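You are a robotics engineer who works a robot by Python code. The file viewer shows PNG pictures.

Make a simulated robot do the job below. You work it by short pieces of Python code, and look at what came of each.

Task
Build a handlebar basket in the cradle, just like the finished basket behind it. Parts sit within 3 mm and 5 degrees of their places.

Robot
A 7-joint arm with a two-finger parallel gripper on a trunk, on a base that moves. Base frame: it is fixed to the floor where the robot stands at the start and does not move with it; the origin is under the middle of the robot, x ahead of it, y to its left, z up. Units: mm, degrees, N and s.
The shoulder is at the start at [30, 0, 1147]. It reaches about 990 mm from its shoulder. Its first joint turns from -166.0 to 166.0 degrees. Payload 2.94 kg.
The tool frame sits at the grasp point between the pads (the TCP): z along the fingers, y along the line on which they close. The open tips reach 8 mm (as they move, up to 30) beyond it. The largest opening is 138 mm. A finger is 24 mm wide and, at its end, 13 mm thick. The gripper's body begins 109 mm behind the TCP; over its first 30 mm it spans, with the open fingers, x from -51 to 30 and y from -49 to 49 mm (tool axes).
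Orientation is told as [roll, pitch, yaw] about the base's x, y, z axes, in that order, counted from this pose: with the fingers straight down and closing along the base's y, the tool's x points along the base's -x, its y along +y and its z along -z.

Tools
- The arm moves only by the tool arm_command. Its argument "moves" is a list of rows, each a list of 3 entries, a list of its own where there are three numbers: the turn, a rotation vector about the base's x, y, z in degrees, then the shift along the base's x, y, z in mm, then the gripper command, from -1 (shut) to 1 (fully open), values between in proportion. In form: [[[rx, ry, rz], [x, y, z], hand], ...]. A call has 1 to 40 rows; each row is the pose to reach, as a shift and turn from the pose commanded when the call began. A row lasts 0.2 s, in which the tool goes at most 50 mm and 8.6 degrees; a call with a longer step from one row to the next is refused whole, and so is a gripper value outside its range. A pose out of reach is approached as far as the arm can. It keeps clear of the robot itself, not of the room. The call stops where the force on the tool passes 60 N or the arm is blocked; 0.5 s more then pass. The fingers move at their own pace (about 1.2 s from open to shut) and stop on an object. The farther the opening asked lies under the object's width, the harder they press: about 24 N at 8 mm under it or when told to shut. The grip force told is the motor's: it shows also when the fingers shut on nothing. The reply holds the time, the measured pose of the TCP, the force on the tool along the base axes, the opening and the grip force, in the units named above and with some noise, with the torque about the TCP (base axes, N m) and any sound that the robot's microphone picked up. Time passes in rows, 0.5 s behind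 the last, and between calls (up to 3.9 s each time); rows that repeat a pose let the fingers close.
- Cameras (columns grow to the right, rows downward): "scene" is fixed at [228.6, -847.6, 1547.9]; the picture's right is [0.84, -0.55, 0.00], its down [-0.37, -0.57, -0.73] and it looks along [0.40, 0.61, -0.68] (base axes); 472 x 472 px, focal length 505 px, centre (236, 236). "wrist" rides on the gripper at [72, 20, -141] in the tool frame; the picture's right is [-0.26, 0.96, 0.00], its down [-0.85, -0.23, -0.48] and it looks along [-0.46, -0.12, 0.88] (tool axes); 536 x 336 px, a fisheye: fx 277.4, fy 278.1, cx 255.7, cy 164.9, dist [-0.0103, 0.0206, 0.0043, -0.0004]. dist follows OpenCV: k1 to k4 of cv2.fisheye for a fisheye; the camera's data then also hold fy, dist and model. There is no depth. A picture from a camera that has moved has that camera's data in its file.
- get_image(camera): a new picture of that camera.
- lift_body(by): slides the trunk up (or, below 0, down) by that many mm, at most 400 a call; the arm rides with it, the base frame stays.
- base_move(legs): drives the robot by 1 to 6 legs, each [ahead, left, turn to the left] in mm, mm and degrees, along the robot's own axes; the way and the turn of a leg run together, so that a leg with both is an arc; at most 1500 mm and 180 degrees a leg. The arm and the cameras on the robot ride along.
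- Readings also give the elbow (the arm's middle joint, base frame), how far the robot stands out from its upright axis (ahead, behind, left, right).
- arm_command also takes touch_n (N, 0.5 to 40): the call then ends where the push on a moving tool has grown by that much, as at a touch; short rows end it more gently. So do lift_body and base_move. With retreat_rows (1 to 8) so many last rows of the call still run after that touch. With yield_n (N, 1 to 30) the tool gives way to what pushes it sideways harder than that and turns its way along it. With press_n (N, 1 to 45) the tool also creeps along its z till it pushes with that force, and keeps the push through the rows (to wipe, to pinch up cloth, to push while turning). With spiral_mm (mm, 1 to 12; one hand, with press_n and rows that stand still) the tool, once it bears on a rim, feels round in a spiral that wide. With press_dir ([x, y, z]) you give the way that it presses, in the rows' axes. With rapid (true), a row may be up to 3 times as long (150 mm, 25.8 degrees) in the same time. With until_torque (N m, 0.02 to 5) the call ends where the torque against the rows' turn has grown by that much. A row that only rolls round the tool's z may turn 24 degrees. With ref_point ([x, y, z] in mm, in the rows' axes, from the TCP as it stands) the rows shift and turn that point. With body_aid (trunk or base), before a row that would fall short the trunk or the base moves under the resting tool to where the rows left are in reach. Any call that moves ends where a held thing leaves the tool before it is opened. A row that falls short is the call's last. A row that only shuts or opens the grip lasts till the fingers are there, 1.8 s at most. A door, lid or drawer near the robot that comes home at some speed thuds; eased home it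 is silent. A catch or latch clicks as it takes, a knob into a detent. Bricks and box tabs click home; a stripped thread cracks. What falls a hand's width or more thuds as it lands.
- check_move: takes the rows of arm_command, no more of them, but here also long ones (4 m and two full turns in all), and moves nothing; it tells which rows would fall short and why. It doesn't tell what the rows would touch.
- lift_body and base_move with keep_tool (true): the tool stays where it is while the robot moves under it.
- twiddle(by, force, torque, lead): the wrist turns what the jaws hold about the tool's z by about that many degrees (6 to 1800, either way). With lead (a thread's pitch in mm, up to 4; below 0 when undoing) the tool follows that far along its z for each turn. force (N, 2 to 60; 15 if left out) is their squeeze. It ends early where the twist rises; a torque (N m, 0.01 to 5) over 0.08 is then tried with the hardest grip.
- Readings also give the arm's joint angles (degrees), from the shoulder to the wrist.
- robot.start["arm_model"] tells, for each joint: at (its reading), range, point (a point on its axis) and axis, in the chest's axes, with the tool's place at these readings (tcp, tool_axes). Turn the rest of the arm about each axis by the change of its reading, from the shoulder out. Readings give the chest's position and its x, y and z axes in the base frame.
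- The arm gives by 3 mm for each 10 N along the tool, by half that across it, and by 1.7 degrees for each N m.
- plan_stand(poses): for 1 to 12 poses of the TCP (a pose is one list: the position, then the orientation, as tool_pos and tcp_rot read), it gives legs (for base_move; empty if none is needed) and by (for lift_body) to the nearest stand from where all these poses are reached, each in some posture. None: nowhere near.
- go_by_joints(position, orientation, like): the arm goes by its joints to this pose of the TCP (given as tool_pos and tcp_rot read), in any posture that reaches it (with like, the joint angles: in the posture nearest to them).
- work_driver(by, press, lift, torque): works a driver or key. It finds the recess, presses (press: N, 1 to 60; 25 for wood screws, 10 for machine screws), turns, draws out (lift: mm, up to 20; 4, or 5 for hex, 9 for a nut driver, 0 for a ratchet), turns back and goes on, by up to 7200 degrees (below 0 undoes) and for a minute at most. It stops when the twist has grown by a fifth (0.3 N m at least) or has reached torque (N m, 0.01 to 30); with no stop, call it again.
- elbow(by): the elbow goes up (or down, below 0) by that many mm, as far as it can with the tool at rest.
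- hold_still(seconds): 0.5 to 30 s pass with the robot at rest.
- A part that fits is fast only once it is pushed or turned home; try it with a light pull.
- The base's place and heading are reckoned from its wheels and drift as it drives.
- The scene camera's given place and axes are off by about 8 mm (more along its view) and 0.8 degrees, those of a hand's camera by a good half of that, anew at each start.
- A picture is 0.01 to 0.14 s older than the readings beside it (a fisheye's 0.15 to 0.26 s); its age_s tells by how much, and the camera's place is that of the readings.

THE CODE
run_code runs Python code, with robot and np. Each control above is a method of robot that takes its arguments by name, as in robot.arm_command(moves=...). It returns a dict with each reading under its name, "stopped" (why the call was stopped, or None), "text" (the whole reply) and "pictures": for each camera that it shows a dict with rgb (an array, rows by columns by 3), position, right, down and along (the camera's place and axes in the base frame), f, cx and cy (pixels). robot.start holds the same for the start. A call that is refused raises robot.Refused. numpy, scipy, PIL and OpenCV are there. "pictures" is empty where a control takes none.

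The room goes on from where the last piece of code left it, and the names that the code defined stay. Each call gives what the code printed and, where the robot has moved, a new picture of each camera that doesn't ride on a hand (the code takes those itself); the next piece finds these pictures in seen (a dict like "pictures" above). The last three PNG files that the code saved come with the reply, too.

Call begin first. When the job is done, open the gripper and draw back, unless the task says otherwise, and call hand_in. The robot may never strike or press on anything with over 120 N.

Request:
begin()

```text
The code runs in /workdir/runs/start0.
t: 0.0
tool_pos: [157.9, -423.0, 1115.5]
tcp_rot: [0.0, 0.0, 0.0]
ft_force: [0.3, -0.7, -0.7]
wrist_torque: [-0.04, -0.01, -0.02]
width: 137.8
gripper_force: 0.1
joint angles: [64.3, 11.9, -10.2, 101.3, 2.3, 66.9, -75.2]
elbow: [71.4, -98.6, 1493.6]
trunk travel left (down, up): [-368.0, 86.0]
robot x, y, heading: [3.1, -3.4, 0.0]
stands out: [283.0, 283.0, 283.0, 516.0]
chest position: [-1.0, 0.7, 1146.7]
chest axes: [[1.0, 0.0, 0.0], [0.0, 1.0, 0.0], [0.0, 0.0, 1.0]]
at 0 s; pictures: scene
```

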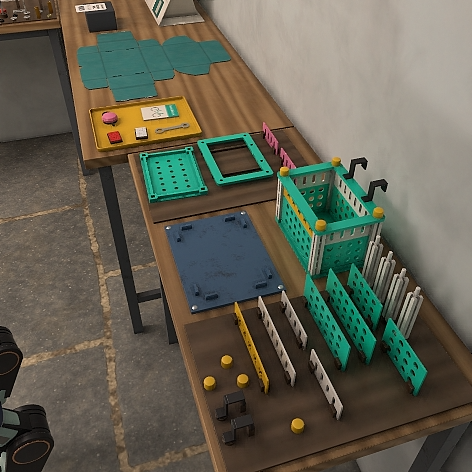

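```python
import json
from PIL import Image
s=robot.start
for k,v in s.items():
    if k!='pictures': print(k, v)
for k,v in s['pictures'].items():
    print(k,{a:b for a,b in v.items() if a!='rgb'})
im=Image.fromarray(s['pictures']['scene']['rgb'])
im.crop((130,100,472,472)).resize((1368,1488),Image.LANCZOS).save('a.png')
r=robot.get_image(camera='wrist')
print({a:b for a,b in r['pictures']['wrist'].items() if a!='rgb'})
Image.fromarray(r['pictures']['wrist']['rgb']).save('b.png')
```

```text
stopped None
text t: 0.0
tool_pos: [157.9, -423.0, 1115.5]
tcp_rot: [0.0, 0.0, 0.0]
ft_force: [0.3, -0.7, -0.7]
wrist_torque: [-0.04, -0.01, -0.02]
width: 137.8
gripper_force: 0.1
joint angles: [64.3, 11.9, -10.2, 101.3, 2.3, 66.9, -75.2]
elbow: [71.4, -98.6, 1493.6]
trunk travel left (down, up): [-368.0, 86.0]
robot x, y, heading: [3.1, -3.4, 0.0]
stands out: [283.0, 283.0, 283.0, 516.0]
chest position: [-1.0, 0.7, 1146.7]
chest axes: [[1.0, 0.0, 0.0], [0.0, 1.0, 0.0], [0.0, 0.0, 1.0]]
t 0.0
tool_pos [157.9, -423.0, 1115.5]
tcp_rot [0.0, 0.0, 0.0]
ft_force [0.3, -0.7, -0.7]
wrist_torque [-0.04, -0.01, -0.02]
width 137.8
gripper_force 0.1
joint angles [64.3, 11.9, -10.2, 101.3, 2.3, 66.9, -75.2]
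elbow [71.4, -98.6, 1493.6]
trunk travel left (down, up) [-368.0, 86.0]
robot x, y, heading [3.1, -3.4, 0.0]
stands out [283.0, 283.0, 283.0, 516.0]
chest position [-1.0, 0.7, 1146.7]
chest axes [[1.0, 0.0, 0.0], [0.0, 1.0, 0.0], [0.0, 0.0, 1.0]]
arm_model {'at': [64.32, 11.94, -10.19, 101.33, 2.28, 66.92, -75.18], 'range': [[-164.0, 164.0], [-84.0, 118.0], [-147.0, 147.0], [2.0, 147.0], [-164.0, 164.0], [-115.0, 115.0], [-172.0, 172.0]], 'point': [[30.0, 0.0, -140.0], [30.0, 0.0, 0.0], [39.7, -20.1, 105.7], [71.1, -99.4, 345.2], [102.2, -211.7, 332.8], [158.2, -423.3, 239.5], [158.2, -423.3, 169.5]], 'axis': [[0.0, 0.0, -1.0], [0.9012, 0.4333, 0.0], [0.0897, -0.1865, 0.9784], [0.962, 0.2706, -0.0366], [0.2353, -0.8894, -0.3919], [0.9667, 0.2557, 0.0], [0.0, 0.0, -1.0]], 'slides': [False, False, False, False, False, False, False], 'tcp': [158.2, -423.3, -32.5], 'tool_axes': [[-1.0, 0.0001, 0.0], [0.0001, 1.0, 0.0], [0.0, 0.0, -1.0]]}
scene {'position': array([ 228.6, -847.6, 1547.9]), 'right': array([ 0.8369, -0.5474,  0.    ]), 'down': array([-0.3713, -0.5678, -0.7347]), 'along': array([ 0.4021,  0.6148, -0.6784]), 'f': 505.0, 'cx': 236.0, 'cy': 236.0, 'age_s': 0.105}
wrist {'position': array([  85.3, -402.6, 1256.2]), 'right': array([ 0.2629,  0.9648, -0.001 ]), 'down': array([ 0.8484, -0.2308,  0.4765]), 'along': array([ 0.4596, -0.1261, -0.8792]), 'f': 277.4, 'cx': 255.7, 'cy': 164.9, 'fy': 278.1, 'dist': array([-0.0103,  0.0206,  0.0043, -0.0004]), 'model': 'fisheye', 'age_s': 0.213}
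{'position': array([  85.3, -402.6, 1256.2]), 'right': array([ 0.2629,  0.9648, -0.001 ]), 'down': array([ 0.8484, -0.2308,  0.4765]), 'along': array([ 0.4596, -0.1261, -0.8792]), 'f': 277.4, 'cx': 255.7, 'cy': 164.9, 'fy': 278.1, 'dist': array([-0.0103,  0.0206,  0.0043, -0.0004]), 'model': 'fisheye', 'age_s': 0.213}
at 0 s; pictures: a.png, b.png
```

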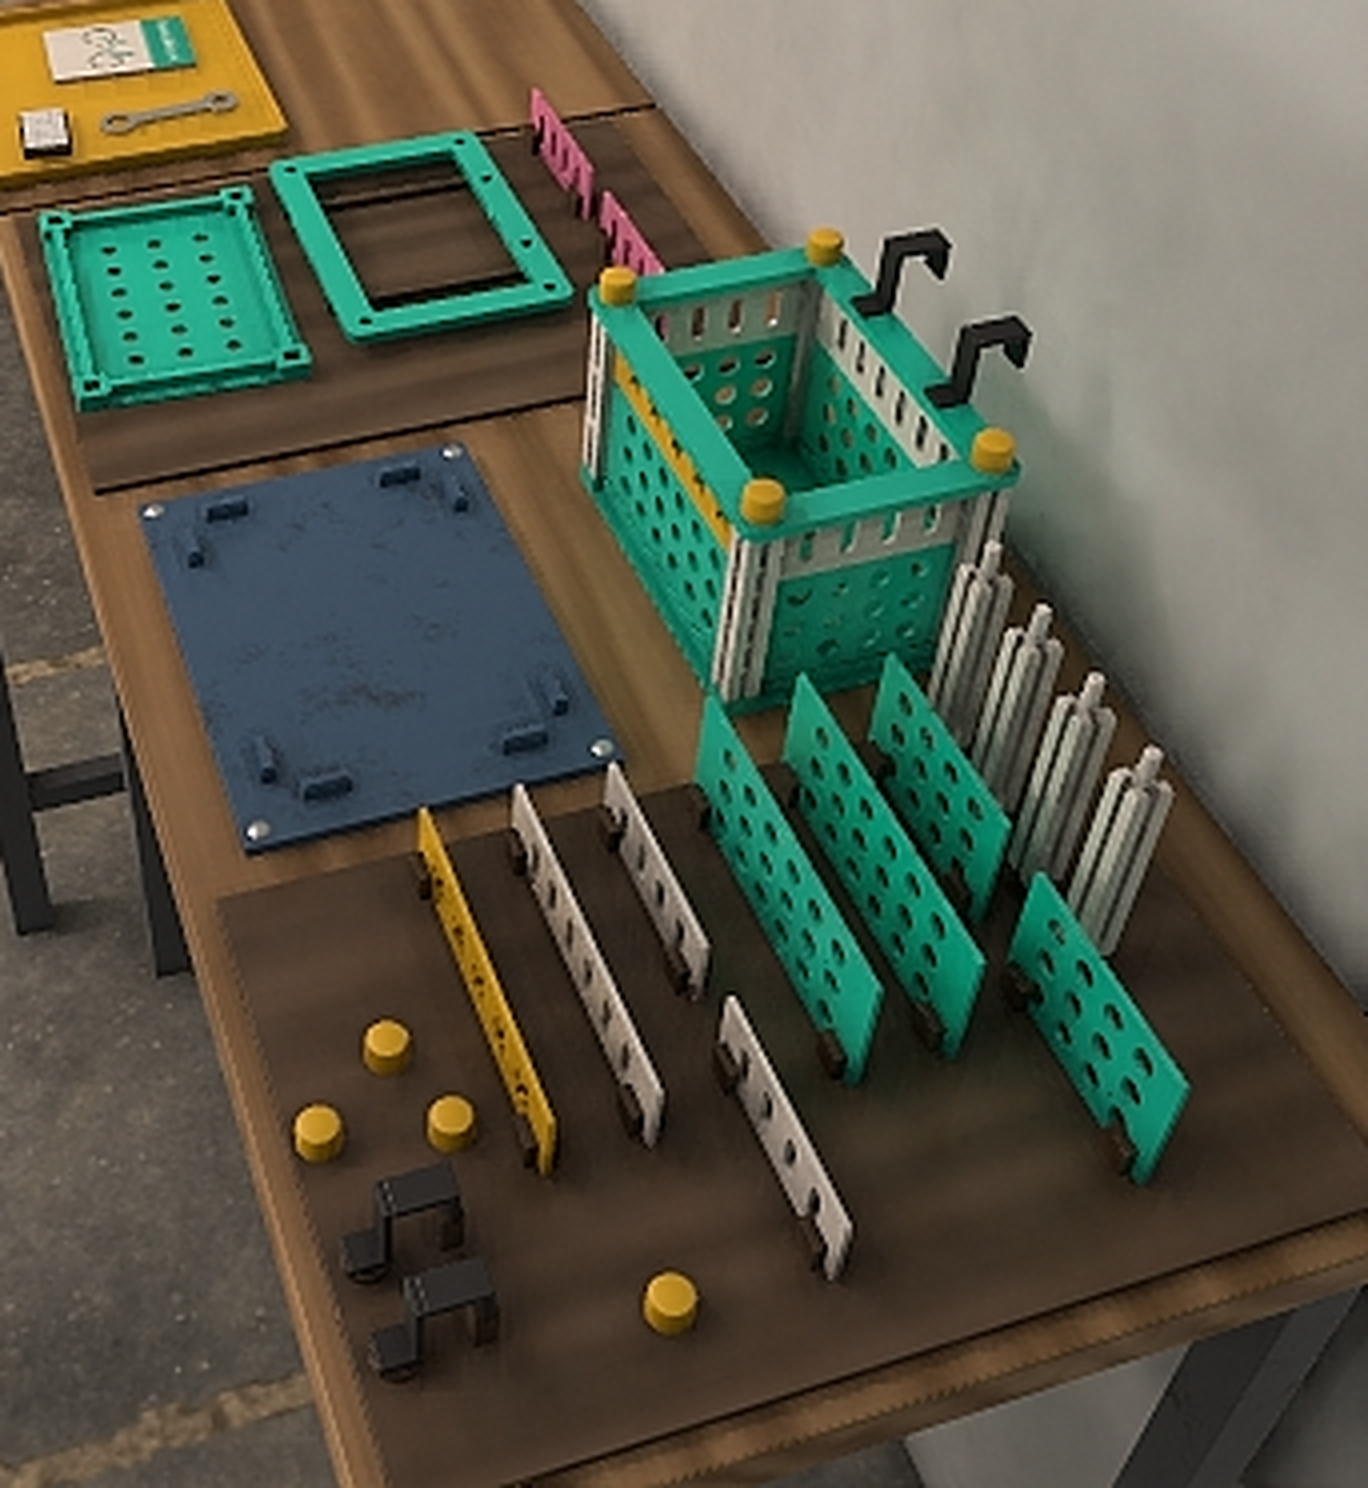

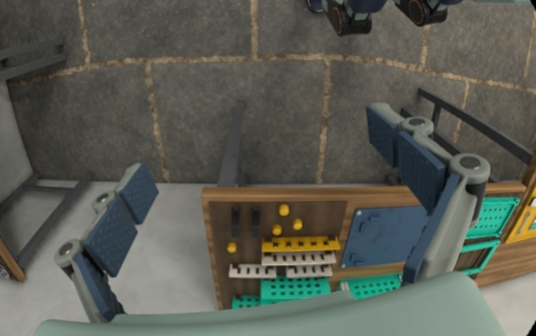

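```python
import cv2, os, pickle
from scipy.spatial.transform import Rotation as Rot
from scipy.optimize import least_squares
np.set_printoptions(precision=2,suppress=True,linewidth=150)
def Rcam(p): return np.array([p['right'],p['down'],p['along']],float)
def ray(p,uv):
    u,v=uv
    if p.get('model')=='fisheye':
        x=(u-p['cx'])/p['f']; y=(v-p['cy'])/p['fy']
        td=np.hypot(x,y); th=td; k=p['dist']
        for i in range(20):
            th=td/(1+k[0]*th**2+k[1]*th**4+k[2]*th**6+k[3]*th**8)
        d=np.array([x/max(td,1e-9)*np.sin(th),y/max(td,1e-9)*np.sin(th),np.cos(th)])
    else:
        d=np.array([(u-p['cx'])/p['f'],(v-p['cy'])/p['f'],1.]); d/=np.linalg.norm(d)
    return Rcam(p).T@d
def proj(p,X):
    X=np.asarray(X,float); c=(X-p['position'])@Rcam(p).T
    if p.get('model')=='fisheye':
        r=np.hypot(c[...,0],c[...,1]); th=np.arctan2(r,c[...,2]); k=p['dist']
        td=th*(1+k[0]*th**2+k[1]*th**4+k[2]*th**6+k[3]*th**8)
        s=td/np.maximum(r,1e-9)
        return np.stack([p['cx']+p['f']*c[...,0]*s,p['cy']+p['fy']*c[...,1]*s],-1)
    return np.stack([p['cx']+p['f']*c[...,0]/c[...,2],p['cy']+p['f']*c[...,1]/c[...,2]],-1)
def onz(p,uv,z):
    d=ray(p,uv); o=np.array(p['position']); return o+d*(z-o[2])/d[2]
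def tri(obs):
    A=np.zeros((3,3)); b=np.zeros(3)
    for p,uv in obs:
        d=ray(p,uv); M=np.eye(3)-np.outer(d,d); A+=M; b+=M@p['position']
    X=np.linalg.solve(A,b)
    return X,[np.round(proj(p,X)-uv,1) for p,uv in obs]
S0=robot.start['pictures']['scene']; W0=r['pictures']['wrist']
print(tri([(S0,(297.5,423)),(W0,(232,247))]))
print(tri([(S0,(209.5,381)),(W0,(284,209))]))
print(tri([(S0,(194.5,307.5)),(W0,(358,213))]))
```

```text
(array([ 519.63, -579.6 ,  796.28]), [array([ 0.3, -0.7]), array([-0.4, -0.4])])
(array([ 442.66, -439.65,  794.26]), [array([ 0.2, -0.6]), array([-0.3, -0.3])])
(array([ 503.23, -282.73,  790.54]), [array([ 0.2, -2. ]), array([-1.3, -1.1])])
at 0 s; pictures: none, as the robot has not moved
```

```python
def c4(u,v): return (130+u/4-0.375,100+v/4-0.375)
for n,uv,z in [('cr1',(152,512),783),('cr2',(452,452),783),('cr3',(602,748),783),('cr4',(258,830),783),
  ('floor1',(55,218),795),('floor2',(237,198),795),('floor3',(291,355),795),('floor4',(93,385),795),
  ('rim1',(290,170),800),('rim2',(459,142),800),('rim3',(549,286),800),('rim4',(365,321),800),
  ('bask_b',(735,712),777),('bask_b2',(590,490),777),('post',(1095,950),780),('tabcorner',(0,220),775),('tc2',(655,105),775),('te',(345,1488),775),('te2',(1368,1250),775),('hook',(400,1360),790),
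  ('yel1',(425,900),780),('yel2',(548,1175),780),('g',(1143,1180),780)]:
    print(n,onz(S0,c4(*uv),z))
```

```text
cr1 [567.23 -45.83 783.  ]
cr2 [739.33 -95.15 783.  ]
cr3 [ 674.09 -328.84  783.  ]
cr4 [ 502.92 -279.98  783.  ]
floor1 [644.3  239.12 795.  ]
floor2 [757.64 193.84 795.  ]
floor3 [700.02  23.57 795.  ]
floor4 [585.42  63.15 795.  ]
rim1 [801.41 197.41 800.  ]
rim2 [918.13 164.07 800.  ]
rim3 [870.14  -9.73 800.  ]
rim4 [752.85  22.56 800.  ]
bask_b [ 749.92 -342.55  777.  ]
bask_b2 [ 791.31 -161.48  777.  ]
post [ 791.49 -550.24  780.  ]
tabcorner [622.83 286.33 775.  ]
tc2 [1090.95  161.33  775.  ]
te [ 376.57 -566.29  775.  ]
te2 [ 776.94 -714.16  775.  ]
hook [ 416.64 -542.18  790.  ]
yel1 [ 548.88 -357.48  780.  ]
yel2 [ 513.93 -505.14  780.  ]
g [ 720.79 -643.19  780.  ]
at 0 s; pictures: none, as the robot has not moved
```

```python
r=robot.base_move(legs=[[0,0,-15.7],[150,-60,0]])
print(r['text'])
w=robot.get_image(camera='wrist')['pictures']['wrist']
Image.fromarray(w['rgb']).resize((1072,672),Image.LANCZOS).save('b.png')
```

```text
t: 2.6
tool_pos: [162.7, -550.1, 1115.6]
tcp_rot: [0.1, 0.0, -16.0]
ft_force: [0.7, -0.1, 0.4]
wrist_torque: [0.02, 0.01, -0.02]
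width: 137.8
gripper_force: 0.0
joint angles: [64.3, 11.9, -10.2, 101.3, 2.3, 66.9, -75.2]
elbow: [167.1, -216.2, 1495.2]
trunk travel left (down, up): [-368.0, 86.0]
robot x, y, heading: [127.6, -101.4, -16.0]
stands out: [283.0, 283.0, 283.0, 516.0]
chest position: [127.9, -100.3, 1147.4]
chest axes: [[0.961, -0.2765, -0.0002], [0.2765, 0.961, 0.0], [0.0002, 0.0, 1.0]]
at 3 s; pictures: scene, b.png
```

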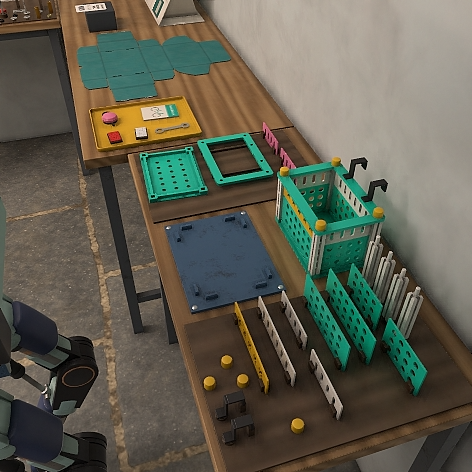

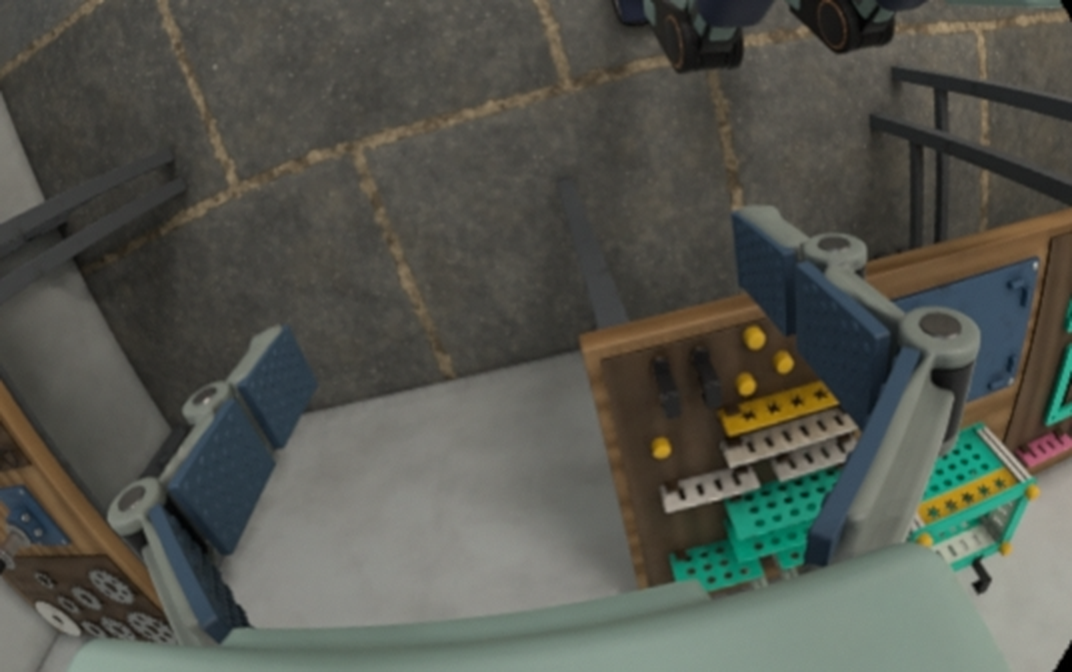

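```python
r=robot.base_move(legs=[[105,0,0]],touch_n=10)
print(r['text'])
YAW0=-16.0
RT=Rot.from_euler('z',YAW0,degrees=True).as_matrix()   # table->base
R0=np.diag([-1.,1,-1])
def T2B(p): return RT@np.asarray(p,float)
def B2T(p): return RT.T@np.asarray(p,float)
def rot_of(rpy): return Rot.from_euler('xyz',rpy,degrees=True).as_matrix()@R0
def rpy_of(R): return Rot.from_matrix(R@R0.T).as_euler('xyz',degrees=True)
def RTool(yaw=0,pitch=0,roll=0):
    # tool rotation in table frame; pitch about tool-yawed y
    return Rot.from_euler('xyz',[roll,pitch,yaw],degrees=True).as_matrix()@R0
def poseT(r): return B2T(r['tool_pos']), RT.T@rot_of(r['tcp_rot'])
def pose_arg(p,R): return list(map(float,T2B(p)))+list(map(float,rpy_of(RT@R)))
poses=[]
for p,y in [((912,-310,930),0),((912,-200,930),0),((777,320,800),0),((610,310,800),0),((660,-414,790),0),((549,-406,790),0),((870,-370,860),90),((648,-8,1000),0),((590,-8,800),90)]:
    poses.append(pose_arg(p,RTool(y)))
print(robot.plan_stand(poses=poses)['text'])
```

```text
t: 5.3
tool_pos: [264.3, -581.4, 1115.3]
tcp_rot: [0.0, 0.0, -16.0]
ft_force: [-0.4, -0.9, -0.5]
wrist_torque: [0.0, -0.02, 0.02]
width: 137.8
gripper_force: 0.1
joint angles: [64.3, 11.9, -10.2, 101.3, 2.2, 66.9, -75.2]
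elbow: [268.8, -241.6, 1493.1]
trunk travel left (down, up): [-368.0, 86.0]
robot x, y, heading: [228.4, -125.6, -16.1]
stands out: [283.0, 283.0, 283.0, 516.0]
chest position: [229.0, -130.9, 1147.5]
chest axes: [[0.9613, -0.2755, 0.0004], [0.2755, 0.9613, 0.0], [-0.0003, 0.0001, 1.0]]
legs: [[75.0, -75.0, 0.0]]
by: 0.0
at 5 s; pictures: scene
```

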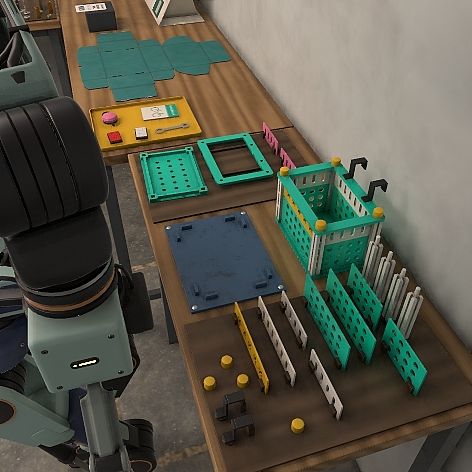

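```python
G=[1.0]; LAST=[None]
def gw(w): return float(np.clip(w/138*2-1,-1,1))
def rd():
    r=robot.get_image(camera='wrist'); 
    return r
def cur():
    r=LAST[0]
    return poseT(r)
def show(r,tag=''):
    p,R=poseT(r); F=B2T(r['ft_force']); M=B2T(r['wrist_torque'])
    print(tag,'t',r['t'],'p',p.round(1),'rpy',rpy_of(R).round(1),'F',F.round(1),'M',M.round(2),'w',r['width'],'gf',r['gripper_force'],'| stop:',r['stopped'], '|', ' ; '.join(l for l in r['text'].split('\n') if l.split(':')[0] not in KNOWN))
KNOWN={'t','tool_pos','tcp_rot','ft_force','wrist_torque','width','gripper_force','joint angles','elbow','trunk travel left (down, up)','robot x, y, heading','stands out','chest position','chest axes'}
def cmd(rows,**kw):
    # rows: (rotvec_deg table, shift table, g)
    mv=[[list(map(float,T2B(a))),list(map(float,T2B(b))),float(g)] for a,b,g in rows]
    r=robot.arm_command(moves=mv,**kw); LAST[0]=r; G[0]=rows[-1][2]
    return r
def rel(d=(0,0,0),rv=(0,0,0),g=None,step=35,rstep=6,hold=0,smooth=True,**kw):
    d=np.array(d,float); rv=np.array(rv,float)
    g=G[0] if g is None else g
    n=max(np.linalg.norm(d)/step,np.linalg.norm(rv)/rstep)
    if smooth and n>1.5:
        n=int(np.ceil(n*1.35)); 
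        t=np.arange(1,n+1)/n; s=0.4*t+0.6*(0.5-0.5*np.cos(np.pi*t))
    else:
        n=max(1,int(np.ceil(n))); s=np.arange(1,n+1)/n
    s=list(s)+[1.0]*hold
    s0=0; r=None
    while s:
        part=s[:40]; s=s[40:]
        r=cmd([((k-s0)*rv,(k-s0)*d,g) for k in part],**kw); s0=part[-1]
        if r['stopped']: break
    return r
def moveto(p=None,R=None,g=None,fine=False,quiet=False,**kw):
    p0,Rc=cur()
    p=p0 if p is None else np.array(p,float); R=Rc if R is None else R
    r=rel(p-p0,Rot.from_matrix(R@Rc.T).as_rotvec(degrees=True),g,**kw)
    if fine and not r['stopped']:
        for i in range(2):
            r=still(0.5)
            p0,Rc=cur(); e=p-p0; er=Rot.from_matrix(R@Rc.T).as_rotvec(degrees=True)
            if np.linalg.norm(e)<0.35 and np.linalg.norm(er)<0.2: break
            r=rel(e,er,g)
    if not quiet or r['stopped']: show(r)
    return r
def still(s=0.5):
    r=robot.hold_still(seconds=s); LAST[0]=r; return r
PICS={}
def toT(p):
    q=dict(p)
    for k in ('position','right','down','along'): q[k]=B2T(p[k])
    return q
def snap(name=None,save=None,scale=2,wait=True):
    if wait: still(0.5)
    r=robot.get_image(camera='wrist'); p=toT(r['pictures']['wrist'])
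    rr=r if 'tool_pos' in r else LAST[0]
    p['tp'],p['tR']=poseT(rr); p['width']=rr['width']
    if name: PICS[name]=p
    if save: Image.fromarray(p['rgb']).resize((536*scale,336*scale),Image.LANCZOS).save(save)
    return p
r=still(); show(r)
print(robot.get_image(camera='wrist').keys())
r=moveto((648,-8,1080),RTool(0))
print(r['joint angles'],r['elbow'])
p=snap('s1','b.png')
```

```text
t 5.8 p [ 414.7 -486.  1115.3] rpy [0. 0. 0.] F [-0.3 -0.4 -0.7] M [ 0.02 -0.01 -0.01] w 137.8 gf 0.1 | stop: None | mean force: [-0.25, -0.34, 0.16]
dict_keys(['stopped', 'text', 'taken', 'pictures'])
 t 11.1 p [ 646.1   -8.  1079.8] rpy [0. 0. 0.] F [-0.1 -0.   0.1] M [-0.02 -0.03  0.  ] w 137.8 gf 0.0 | stop: None | joints allow a turn about the tool's z of: [160.0, -180.0]
[12.2, 2.4, 21.3, 119.2, -1.1, 58.6, 9.7] [307.0, -149.7, 1502.2]
at 12 s; pictures: scene, b.png
```

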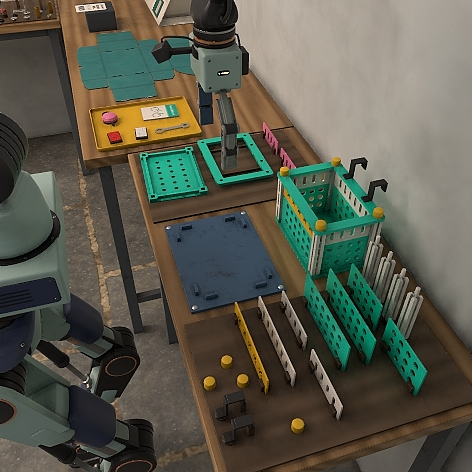

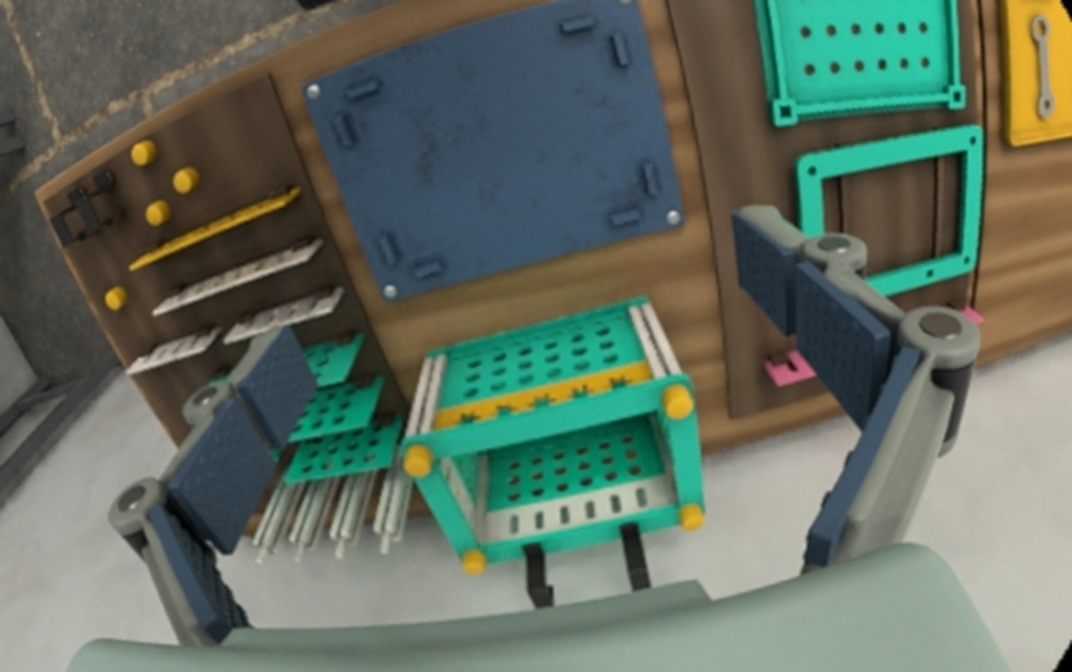

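```python
def ortho(p,z,u0,u1,v0,v1,s=4,grid=None):
    # top view: image up = +u, left = +v
    us=np.arange(u1,u0,-1/s); vs=np.arange(v1,v0,-1/s)
    V,U=np.meshgrid(vs,us); X=np.stack([U,V,np.full_like(U,z)],-1)
    uv=proj(p,X).astype(np.float32)
    im=cv2.remap(p['rgb'],uv[...,0],uv[...,1],cv2.INTER_CUBIC)
    if grid: 
        im=im.copy()
        for u in np.arange(np.ceil(u0/grid)*grid,u1,grid):
            y=int(round((u1-u)*s)); cv2.line(im,(0,y),(12,y),(255,255,0),1); cv2.putText(im,'%d'%u,(14,y+4),0,0.4,(255,255,0),1)
        for v in np.arange(np.ceil(v0/grid)*grid,v1,grid):
            x=int(round((v1-v)*s)); cv2.line(im,(x,0),(x,12),(255,255,0),1); cv2.putText(im,'%d'%v,(x-12,24),0,0.4,(255,255,0),1)
    return im
def sv(im,n='a.png'): Image.fromarray(np.ascontiguousarray(im)).save(n)
def mosaic(names,n='a.png',cols=2,scale=1.4):
    ims=[cv2.resize(PICS[k]['rgb'],None,fx=scale,fy=scale,interpolation=cv2.INTER_CUBIC) for k in names]
    for im,k in zip(ims,names): cv2.putText(im,k,(5,20),0,0.7,(255,255,0),2)
    while len(ims)%cols: ims.append(np.zeros_like(ims[0]))
    sv(np.vstack([np.hstack(ims[i:i+cols]) for i in range(0,len(ims),cols)]),n)
moveto((620,260,1000),RTool(0)); snap('f1')
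moveto((600,280,900),RTool(0)); snap('f2','b.png')
moveto((740,280,920),RTool(0)); snap('f3','c.png')
mosaic(['f1'])
```

```text
t 14.3 p [ 621.7  261.  1000.1] rpy [-0.1  0.  -0. ] F [-1.2 -0.1 -0.3] M [ 0.01  0.   -0.03] w 137.8 gf 0.1 | stop: None | joints allow a turn about the tool's z of: [130.0, -270.0]
 t 16.1 p [602.  279.9 900.2] rpy [-0.1  0.  -0. ] F [ 0.  -0.5 -0.5] M [-0.04  0.03  0.04] w 137.8 gf 0.1 | stop: None | joints allow a turn about the tool's z of: [170.0, -270.0]
 t 18.1 p [741.2 280.7 920.7] rpy [-0.   0.2 -0.1] F [0.7 0.7 0.8] M [-0.01 -0.   -0.01] w 137.8 gf 0.2 | stop: None | joints allow a turn about the tool's z of: [170.0, -250.0]
at 19 s; pictures: scene, b.png, c.png, a.png
```

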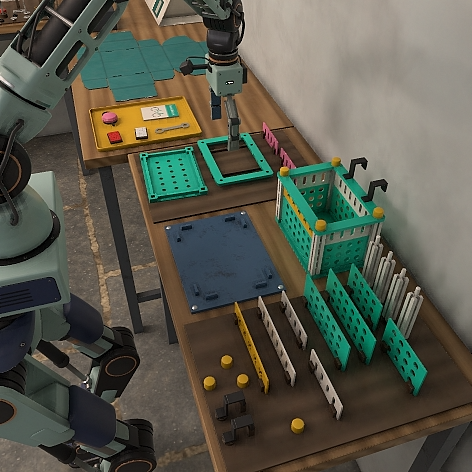

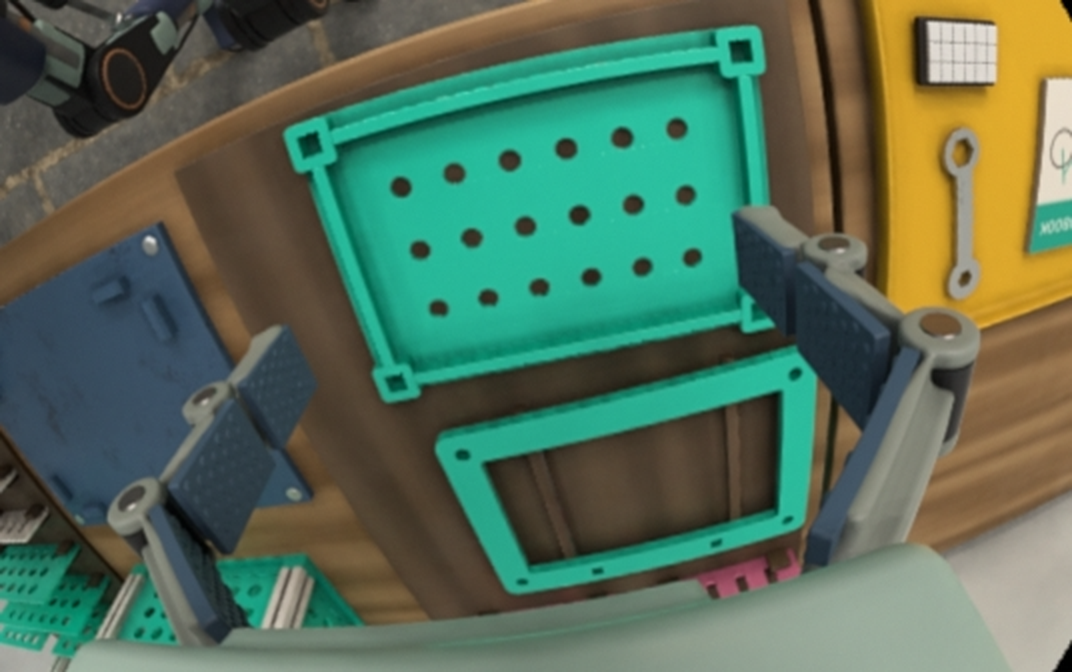

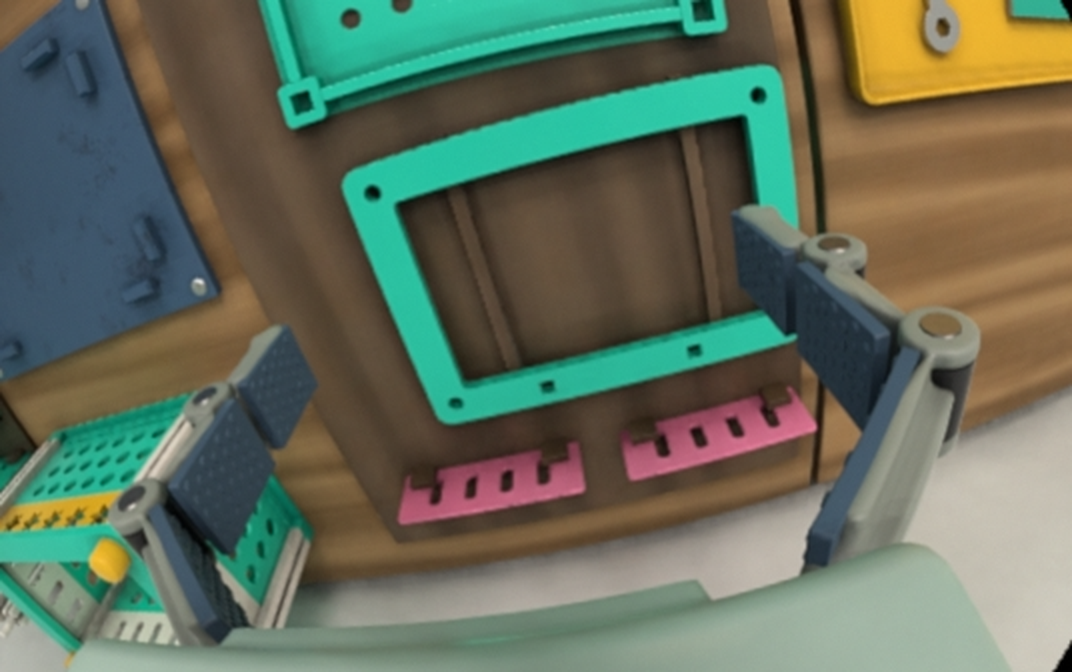

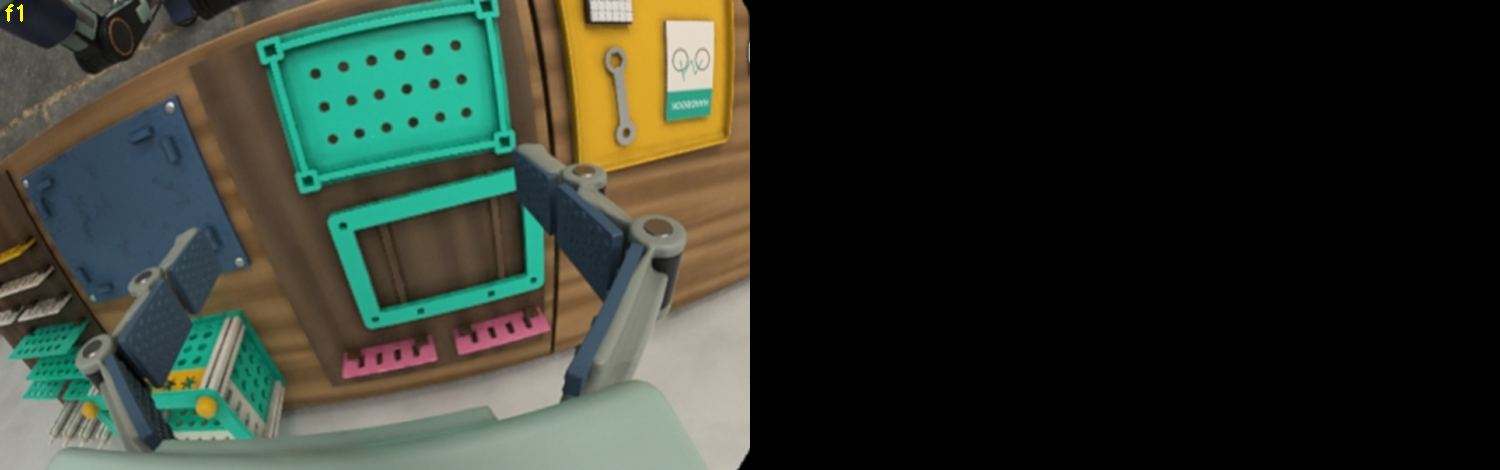

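```python
views=[((610,310,870),0,0,0),((610,310,870),45,0,0),((610,310,870),90,0,0),((610,310,900),135,0,0),((615,320,930),60,0,-15),((615,300,900),0,15,0),((610,320,870),-45,0,0),((610,320,870),-90,0,0),((610,320,900),-135,0,0),((600,320,900),-60,-12,10),((590,300,900),0,-20,0),((610,310,845),0,0,0)]
for i,(pp,y,pi_,ro) in enumerate(views):
    r=moveto(pp,RTool(y,pi_,ro)); print(r['joint angles'])
    if r['stopped']: break
    snap('c%d'%i)
mosaic(['c%d'%i for i in range(12)],cols=3,scale=1)
```

```text
t 20.2 p [607.7 310.1 868.2] rpy [ 0.  -0.3 -0. ] F [ 0.4  0.1 -0.2] M [-0.01 -0.   -0.05] w 137.8 gf 0.1 | stop: None | joints allow a turn about the tool's z of: [170.0, -270.0]
[-32.8, 41.8, 21.4, 104.0, -23.2, 38.5, 67.5]
 t 23.2 p [612.  309.5 871.1] rpy [ 0.1  0.3 45. ] F [0.6 0.1 0.1] M [0.   0.03 0.03] w 137.8 gf 0.2 | stop: None | joints allow a turn about the tool's z of: [210.0, -220.0]
[-24.0, 44.7, 32.7, 103.4, -34.1, 42.4, 30.2]
 t 26.2 p [609.6 309.6 870.1] rpy [ 0.1  0.3 90.5] F [-1.   0.5  1.3] M [ 0.01 -0.04 -0.02] w 137.8 gf 0.0 | stop: None | joints allow a turn about the tool's z of: [260.0, -180.0]
[-17.6, 48.5, 42.4, 103.6, -44.4, 46.3, -7.5]
 t 29.2 p [609.2 310.5 899.5] rpy [ -0.3   0.  134.8] F [-0.9  0.8 -0.5] M [-0.03 -0.02 -0.01] w 137.8 gf 0.2 | stop: None | joints allow a turn about the tool's z of: [300.0, -130.0]
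[-10.2, 50.1, 53.8, 103.9, -50.5, 53.4, -47.6]
 t 33.7 p [615.5 320.8 930. ] rpy [-15.1   0.1  60.1] F [0.4 0.2 0.4] M [-0.    0.05  0.01] w 137.8 gf 0.1 | stop: None | joints allow a turn about the tool's z of: [220.0, -220.0]
[-32.2, 38.9, 33.4, 102.6, -46.0, 53.5, 30.7]
 t 37.6 p [613.3 297.9 898.5] rpy [ 0.2 15.  -0.3] F [-0.3  0.  -0.1] M [-0.02 -0.04  0.01] w 137.8 gf 0.0 | stop: None | joints allow a turn about the tool's z of: [170.0, -260.0]
[-19.6, 47.1, 32.1, 93.5, -14.8, 56.0, 54.8]
 t 40.5 p [609.5 321.1 873.2] rpy [  0.    0.2 -44.8] F [-0.1 -0.5 -1. ] M [ 0.02 -0.02  0.  ] w 137.8 gf 0.1 | stop: None | joints allow a turn about the tool's z of: [120.0, -310.0]
[-38.8, 41.1, 14.2, 101.8, -14.7, 38.8, 105.9]
 t 43.5 p [610.7 320.5 867.8] rpy [ -0.3  -0.1 -90.1] F [-0.2  0.6  0.5] M [-0.02  0.    0.01] w 137.8 gf 0.0 | stop: None | joints allow a turn about the tool's z of: [80.0, -360.0]
[-47.9, 41.0, 2.2, 101.4, -2.1, 37.8, 141.3]
 t 46.8 p [610.6 319.7 899.9] rpy [   0.1    0.  -135. ] F [ 0.4 -0.1  0.4] M [ 0.03 -0.02  0.04] w 137.8 gf 0.1 | stop: None | joints allow a turn about the tool's z of: [30.0, -360.0]
[-68.9, 39.9, -25.3, 101.8, 23.1, 43.4, 166.9]
 t 51.2 p [599.1 320.3 899.2] rpy [ 10.3 -12.1 -60.1] F [0.2 0.8 0.5] M [-0.   -0.02  0.  ] w 137.8 gf 0.1 | stop: None | joints allow a turn about the tool's z of: [90.0, -340.0]
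[-76.6, 37.5, -22.1, 107.7, -4.0, 33.8, 121.4]
 t 54.9 p [590.4 298.5 900.9] rpy [ -0.2 -20.   -0. ] F [-0.5 -1.2  0.6] M [-0.01  0.01  0.03] w 137.8 gf 0.1 | stop: None | joints allow a turn about the tool's z of: [150.0, -290.0]
[-72.2, 31.2, -14.7, 119.0, -25.7, 22.8, 83.3]
 t 56.8 p [610.5 313.1 844.5] rpy [ 0.3  0.4 -0.2] F [ 0.  -0.8  0.8] M [ 0.    0.06 -0.02] w 137.8 gf 0.0 | stop: None | joints allow a turn about the tool's z of: [170.0, -270.0]
[-42.9, 43.3, 7.9, 103.0, -8.9, 34.4, 56.3]
at 57 s; pictures: scene, a.png
```

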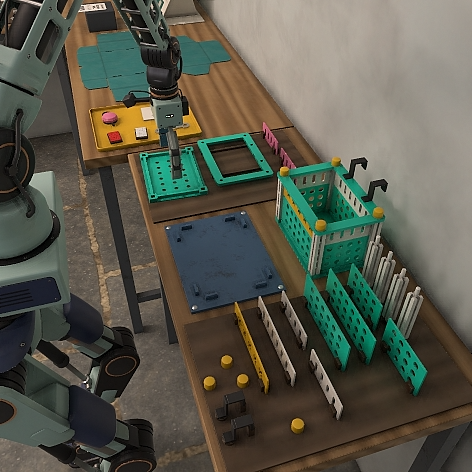

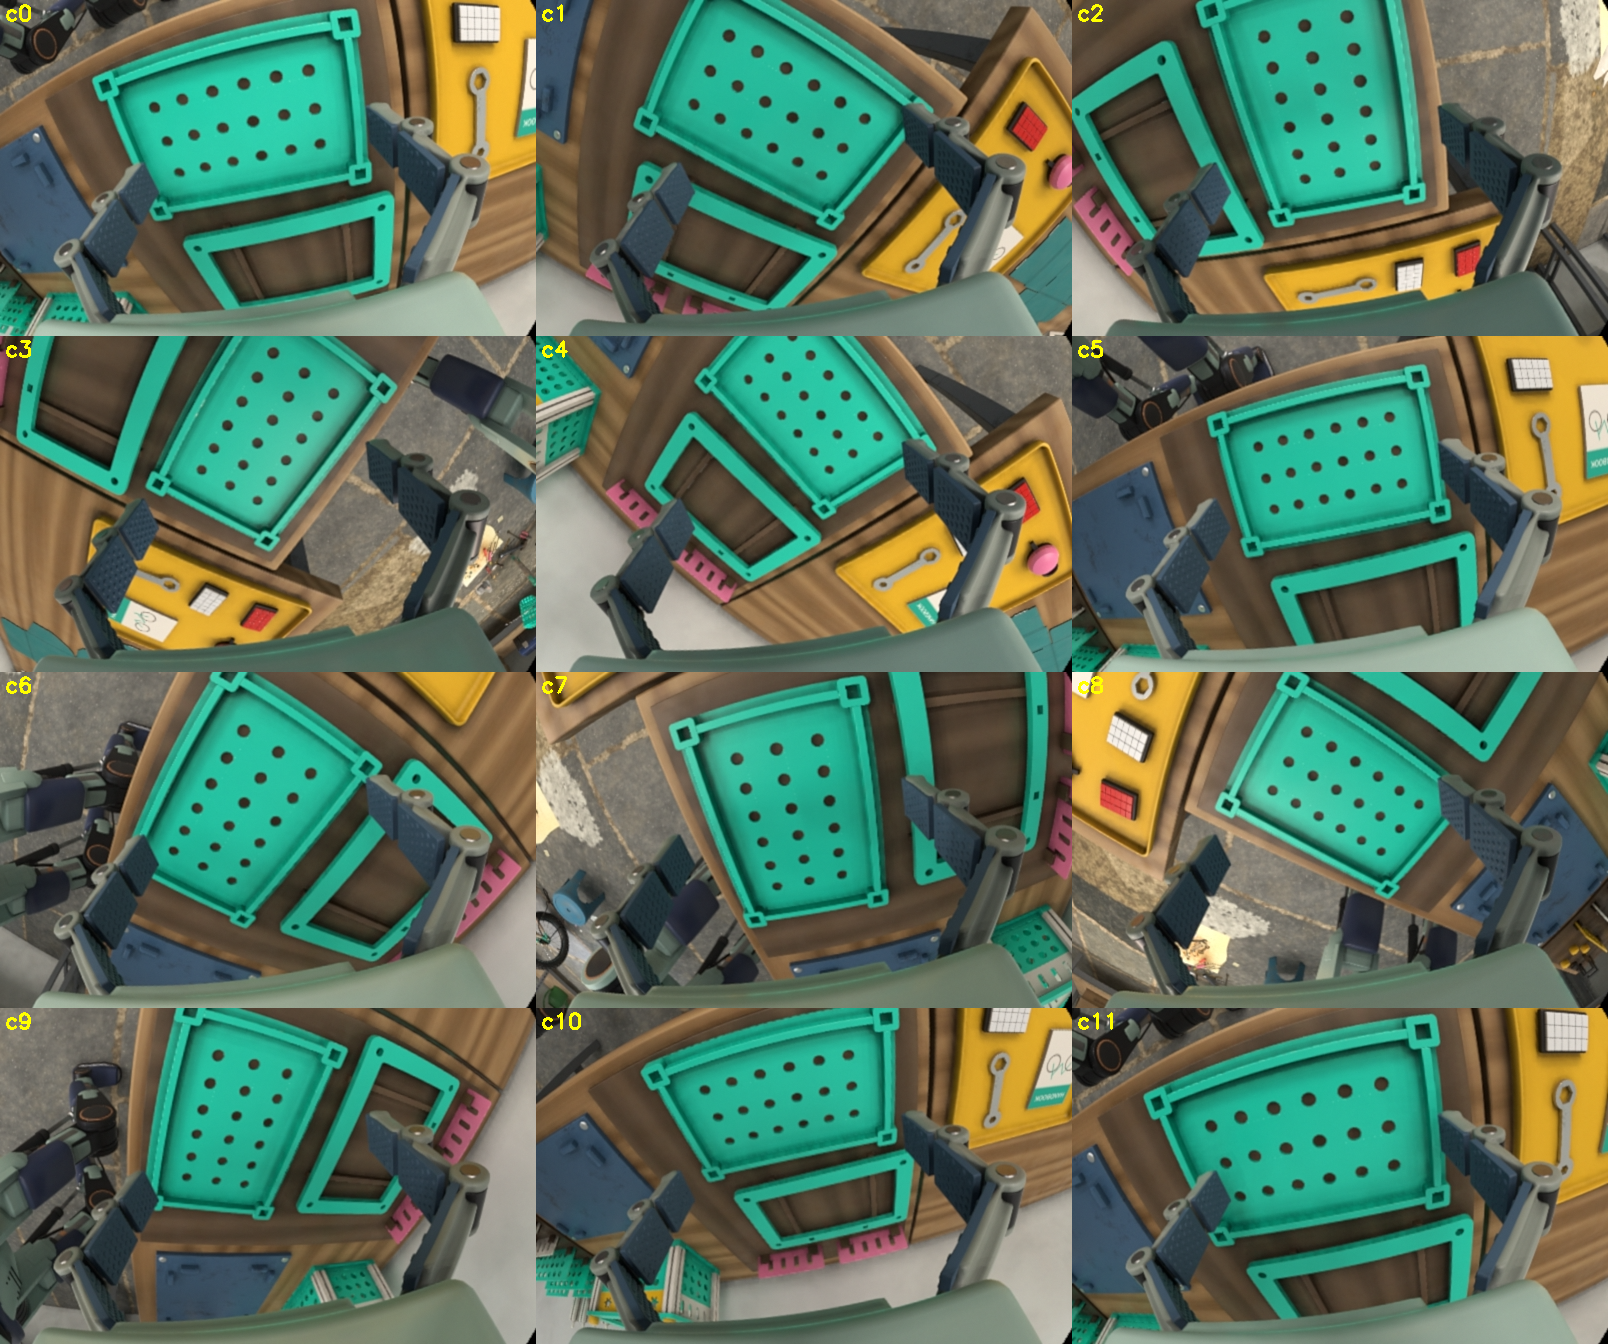

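```python
from scipy import ndimage as ndi
def greenness(rgb):
    a=rgb.astype(float); return a[...,1]-a[...,0]
def holes(p,amin=12,amax=400):
    g=greenness(p['rgb']); m=g>55
    lab,n=ndi.label(~m); out=[]
    for i,sl in enumerate(ndi.find_objects(lab)):
        mm=lab==i+1; a=mm.sum()
        if amin<=a<=amax and sl[0].start>2 and sl[1].start>2 and sl[0].stop<334 and sl[1].stop<534:
            d=ndi.binary_dilation(mm,iterations=2); ring=ndi.binary_dilation(d,iterations=2)&~d
            L=p['rgb'][...,1].astype(float)
            hi=np.median(L[ring]); lo=np.percentile(L[mm],15)
            w=np.clip((hi-L)/(hi-lo),0,1); w=np.clip((w-0.3)/0.4,0,1)*d
            yy,xx=np.nonzero(w); ww=w[yy,xx]
            out.append((np.sum(xx*ww)/ww.sum(),np.sum(yy*ww)/ww.sum(),a))
    return np.array(out)
names=['f1','f2']+['c%d'%i for i in range(12)]
H={k:holes(PICS[k]) for k in names}
for k in ['f2','c0','c2','c7']:
    print(k); print(np.array([onz(PICS[k],h[:2],782)[:2] for h in H[k]]).T.round(1))
for k in names[:3]:
    p=PICS[k]; print(p['tR'].T@(p['position']-p['tp']), p['age_s'])
```

```text
f2
[[546.8 552.6 561.4 578.5 577.4 537.8 576.4 575.3 574.2 573.1 612.1 611.  609.9 608.8 607.6 606.6 645.6 644.5 643.4 642.2 640.9 639.8]
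 [404.4 382.9 394.8 365.  337.9 194.5 310.9 283.9 257.1 230.3 363.5 336.6 309.5 282.7 255.8 229.  362.1 335.2 308.3 281.4 254.6 227.8]]
c0
[[546.2 552.  578.6 577.6 576.5 575.3 574.3 573.1 612.7 611.6 610.4 609.2 608.2 606.9 646.6 645.4 644.3 643.1 641.9 640.7]
 [400.2 378.7 361.8 334.4 307.2 280.  252.7 225.6 360.4 333.2 305.8 278.7 251.4 224.4 359.1 331.8 304.5 277.4 250.2 223.2]]
c2
[[674.7 571.7 605.8 639.7 572.8 606.9 736.9 640.8 573.9 607.9 641.9 575.  608.9 642.8 576.  610.  643.8 548.9 577.1 611.  644.9 542.6 683.6]
 [193.2 232.4 231.1 229.8 259.6 258.2 214.1 256.9 286.8 285.4 284.  313.9 312.5 311.1 341.1 339.6 338.2 382.7 368.1 366.7 365.2 411.2 404.7]]
c7
[[ 678.3  535.7  545.1  641.4  607.1  572.9  640.4  606.1  571.9  639.4  605.1  541.4  570.9  638.4  540.4  604.1  570.   637.3  603.1  568.9  636.2
   602.   568.   670.7  538.8  528.  1017.9]
 [ 388.4  393.4  364.7  355.3  356.6  357.9  327.9  329.3  330.6  300.5  302.   319.1  303.3  273.3  293.1  274.6  276.1  246.   247.4  248.8  218.8
   220.2  221.9  173.2  197.   180.   -69.3]]
[  72.44   19.7  -141.5 ] 0.198
[  73.37   17.87 -140.9 ] 0.199
[  73.23   19.12 -140.86] 0.187
at 57 s; pictures: none, as the robot has not moved
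```

```python
for i in range(8):
    r=still(0.5); p,R=poseT(r)
    q=robot.get_image(camera='wrist'); w=toT(q['pictures']['wrist'])
    h=holes(w); c=h[np.argmin(np.hypot(h[:,0]-235,h[:,1]-140))]
    print(r['t'],p,rpy_of(R),'cam',w['position'],w['along']*100,'hole',c[:2], B2T(r['chest position']))
print(q['text'],q['taken'])
for k in names:
    p=PICS[k]; print(k,p['tR'].T@(p['position']-p['tp']), p['tR'].T@p['along']*100)
```

```text
57.8 [609.98 313.27 844.8 ] [ 0.4  0.3 -0.1] cam [537.   331.98 987.6 ] [ 45.35 -11.91 -88.33] hole [247.12 132.37] [ 256.55  -61.36 1147.6 ]
58.3 [609.95 313.37 844.8 ] [ 0.4  0.3 -0.1] cam [537.   331.98 987.6 ] [ 45.35 -11.91 -88.33] hole [247.11 132.37] [ 256.55  -61.36 1147.6 ]
58.9 [609.95 313.37 844.8 ] [ 0.4  0.3 -0.1] cam [537.   331.98 987.6 ] [ 45.35 -11.91 -88.33] hole [247.13 132.42] [ 256.55  -61.36 1147.6 ]
59.4 [609.98 313.27 844.8 ] [ 0.4  0.3 -0.1] cam [537.   331.98 987.6 ] [ 45.35 -11.92 -88.33] hole [247.13 132.37] [ 256.55  -61.36 1147.6 ]
59.9 [609.95 313.37 844.8 ] [ 0.4  0.3 -0.1] cam [537.   331.98 987.6 ] [ 45.35 -11.91 -88.33] hole [247.11 132.4 ] [ 256.55  -61.36 1147.6 ]
60.4 [609.95 313.37 844.8 ] [ 0.4  0.3 -0.1] cam [537.   331.98 987.6 ] [ 45.35 -11.91 -88.33] hole [247.09 132.39] [ 256.55  -61.36 1147.6 ]
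60.9 [609.95 313.37 844.8 ] [ 0.4  0.3 -0.1] cam [537.   331.98 987.6 ] [ 45.35 -11.91 -88.33] hole [247.12 132.41] [ 256.55  -61.36 1147.6 ]
61.4 [609.95 313.37 844.8 ] [ 0.4  0.3 -0.1] cam [537.   331.98 987.6 ] [ 45.35 -11.91 -88.33] hole [247.12 132.41] [ 256.55  -61.36 1147.6 ]
taken 
f1 [  72.44   19.7  -141.5 ] [-45.92 -12.54  87.95]
f2 [  73.37   17.87 -140.9 ] [-45.87 -12.45  87.98]
c0 [  73.23   19.12 -140.86] [-45.6  -12.49  88.11]
c1 [  75.08   20.43 -140.67] [-46.   -12.37  87.93]
c2 [  72.11   21.64 -139.39] [-46.12 -12.43  87.85]
c3 [  71.8    20.33 -141.31] [-45.99 -12.41  87.93]
c4 [  74.22   20.71 -140.99] [-45.71 -12.35  88.08]
c5 [  72.99   19.59 -141.46] [-45.9  -12.43  87.97]
c6 [  71.71   19.58 -140.48] [-46.02 -12.33  87.93]
c7 [  72.55   19.34 -141.4 ] [-46.07 -12.1   87.93]
c8 [  72.49   18.82 -142.17] [-45.79 -12.27  88.05]
c9 [  71.74   20.74 -141.8 ] [-45.75 -12.67  88.02]
c10 [  73.71   21.01 -141.36] [-45.81 -12.83  87.97]
c11 [  73.98   19.48 -142.15] [-45.96 -12.44  87.94]
at 61 s; pictures: scene
```

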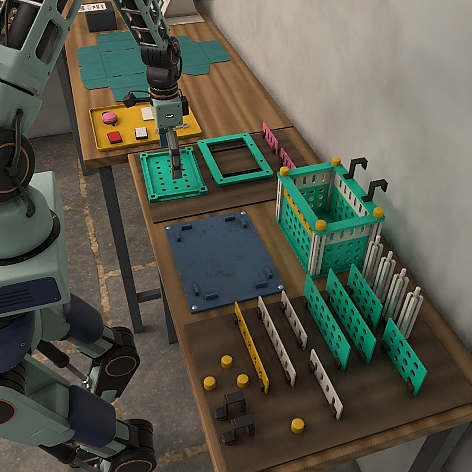

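```python
import time
print(PICS['c11']['tp'],PICS['c11']['position'],rpy_of(PICS['c11']['tR']))
t0=time.time()
r=moveto((610,310,880),RTool(10))
for i in range(10):
    r=still(0.5); p,R=poseT(r)
    print(r['t'],p,rpy_of(R), B2T(r['chest position']))
print(time.time()-t0)
```

```text
[610.05 313.39 844.8 ] [537.09 332.   987.6 ] [ 0.4  0.4 -0.1]
 t 62.4 p [610.7 309.1 881. ] rpy [-0.2 -0.6 10.1] F [ 0.3 -0.4  0.9] M [-0.03  0.01  0.  ] w 137.8 gf 0.1 | stop: None | joints allow a turn about the tool's z of: [180.0, -260.0]
62.9 [610.63 309.19 880.5 ] [-0.3 -0.5 10. ] [ 256.52  -61.27 1147.6 ]
63.4 [610.7  308.59 880.9 ] [-0.3 -0.5 10. ] [ 256.55  -61.36 1147.6 ]
63.9 [610.7  308.59 880.9 ] [-0.3 -0.5 10. ] [ 256.55  -61.36 1147.6 ]
64.5 [610.7  308.59 881.  ] [-0.3 -0.5 10. ] [ 256.55  -61.36 1147.6 ]
65.0 [610.7  308.59 881.  ] [-0.3 -0.5 10. ] [ 256.55  -61.36 1147.6 ]
65.5 [610.7  308.59 881.  ] [-0.3 -0.5 10. ] [ 256.55  -61.36 1147.6 ]
66.0 [610.7  308.59 881.  ] [-0.3 -0.5 10. ] [ 256.55  -61.36 1147.6 ]
66.5 [610.7  308.59 881.  ] [-0.3 -0.5 10. ] [ 256.55  -61.36 1147.6 ]
67.0 [610.7  308.59 881.  ] [-0.3 -0.5 10. ] [ 256.55  -61.36 1147.6 ]
67.5 [610.7  308.59 881.  ] [-0.3 -0.5 10. ] [ 256.55  -61.36 1147.6 ]
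2.9148716926574707
at 68 s; pictures: scene
```

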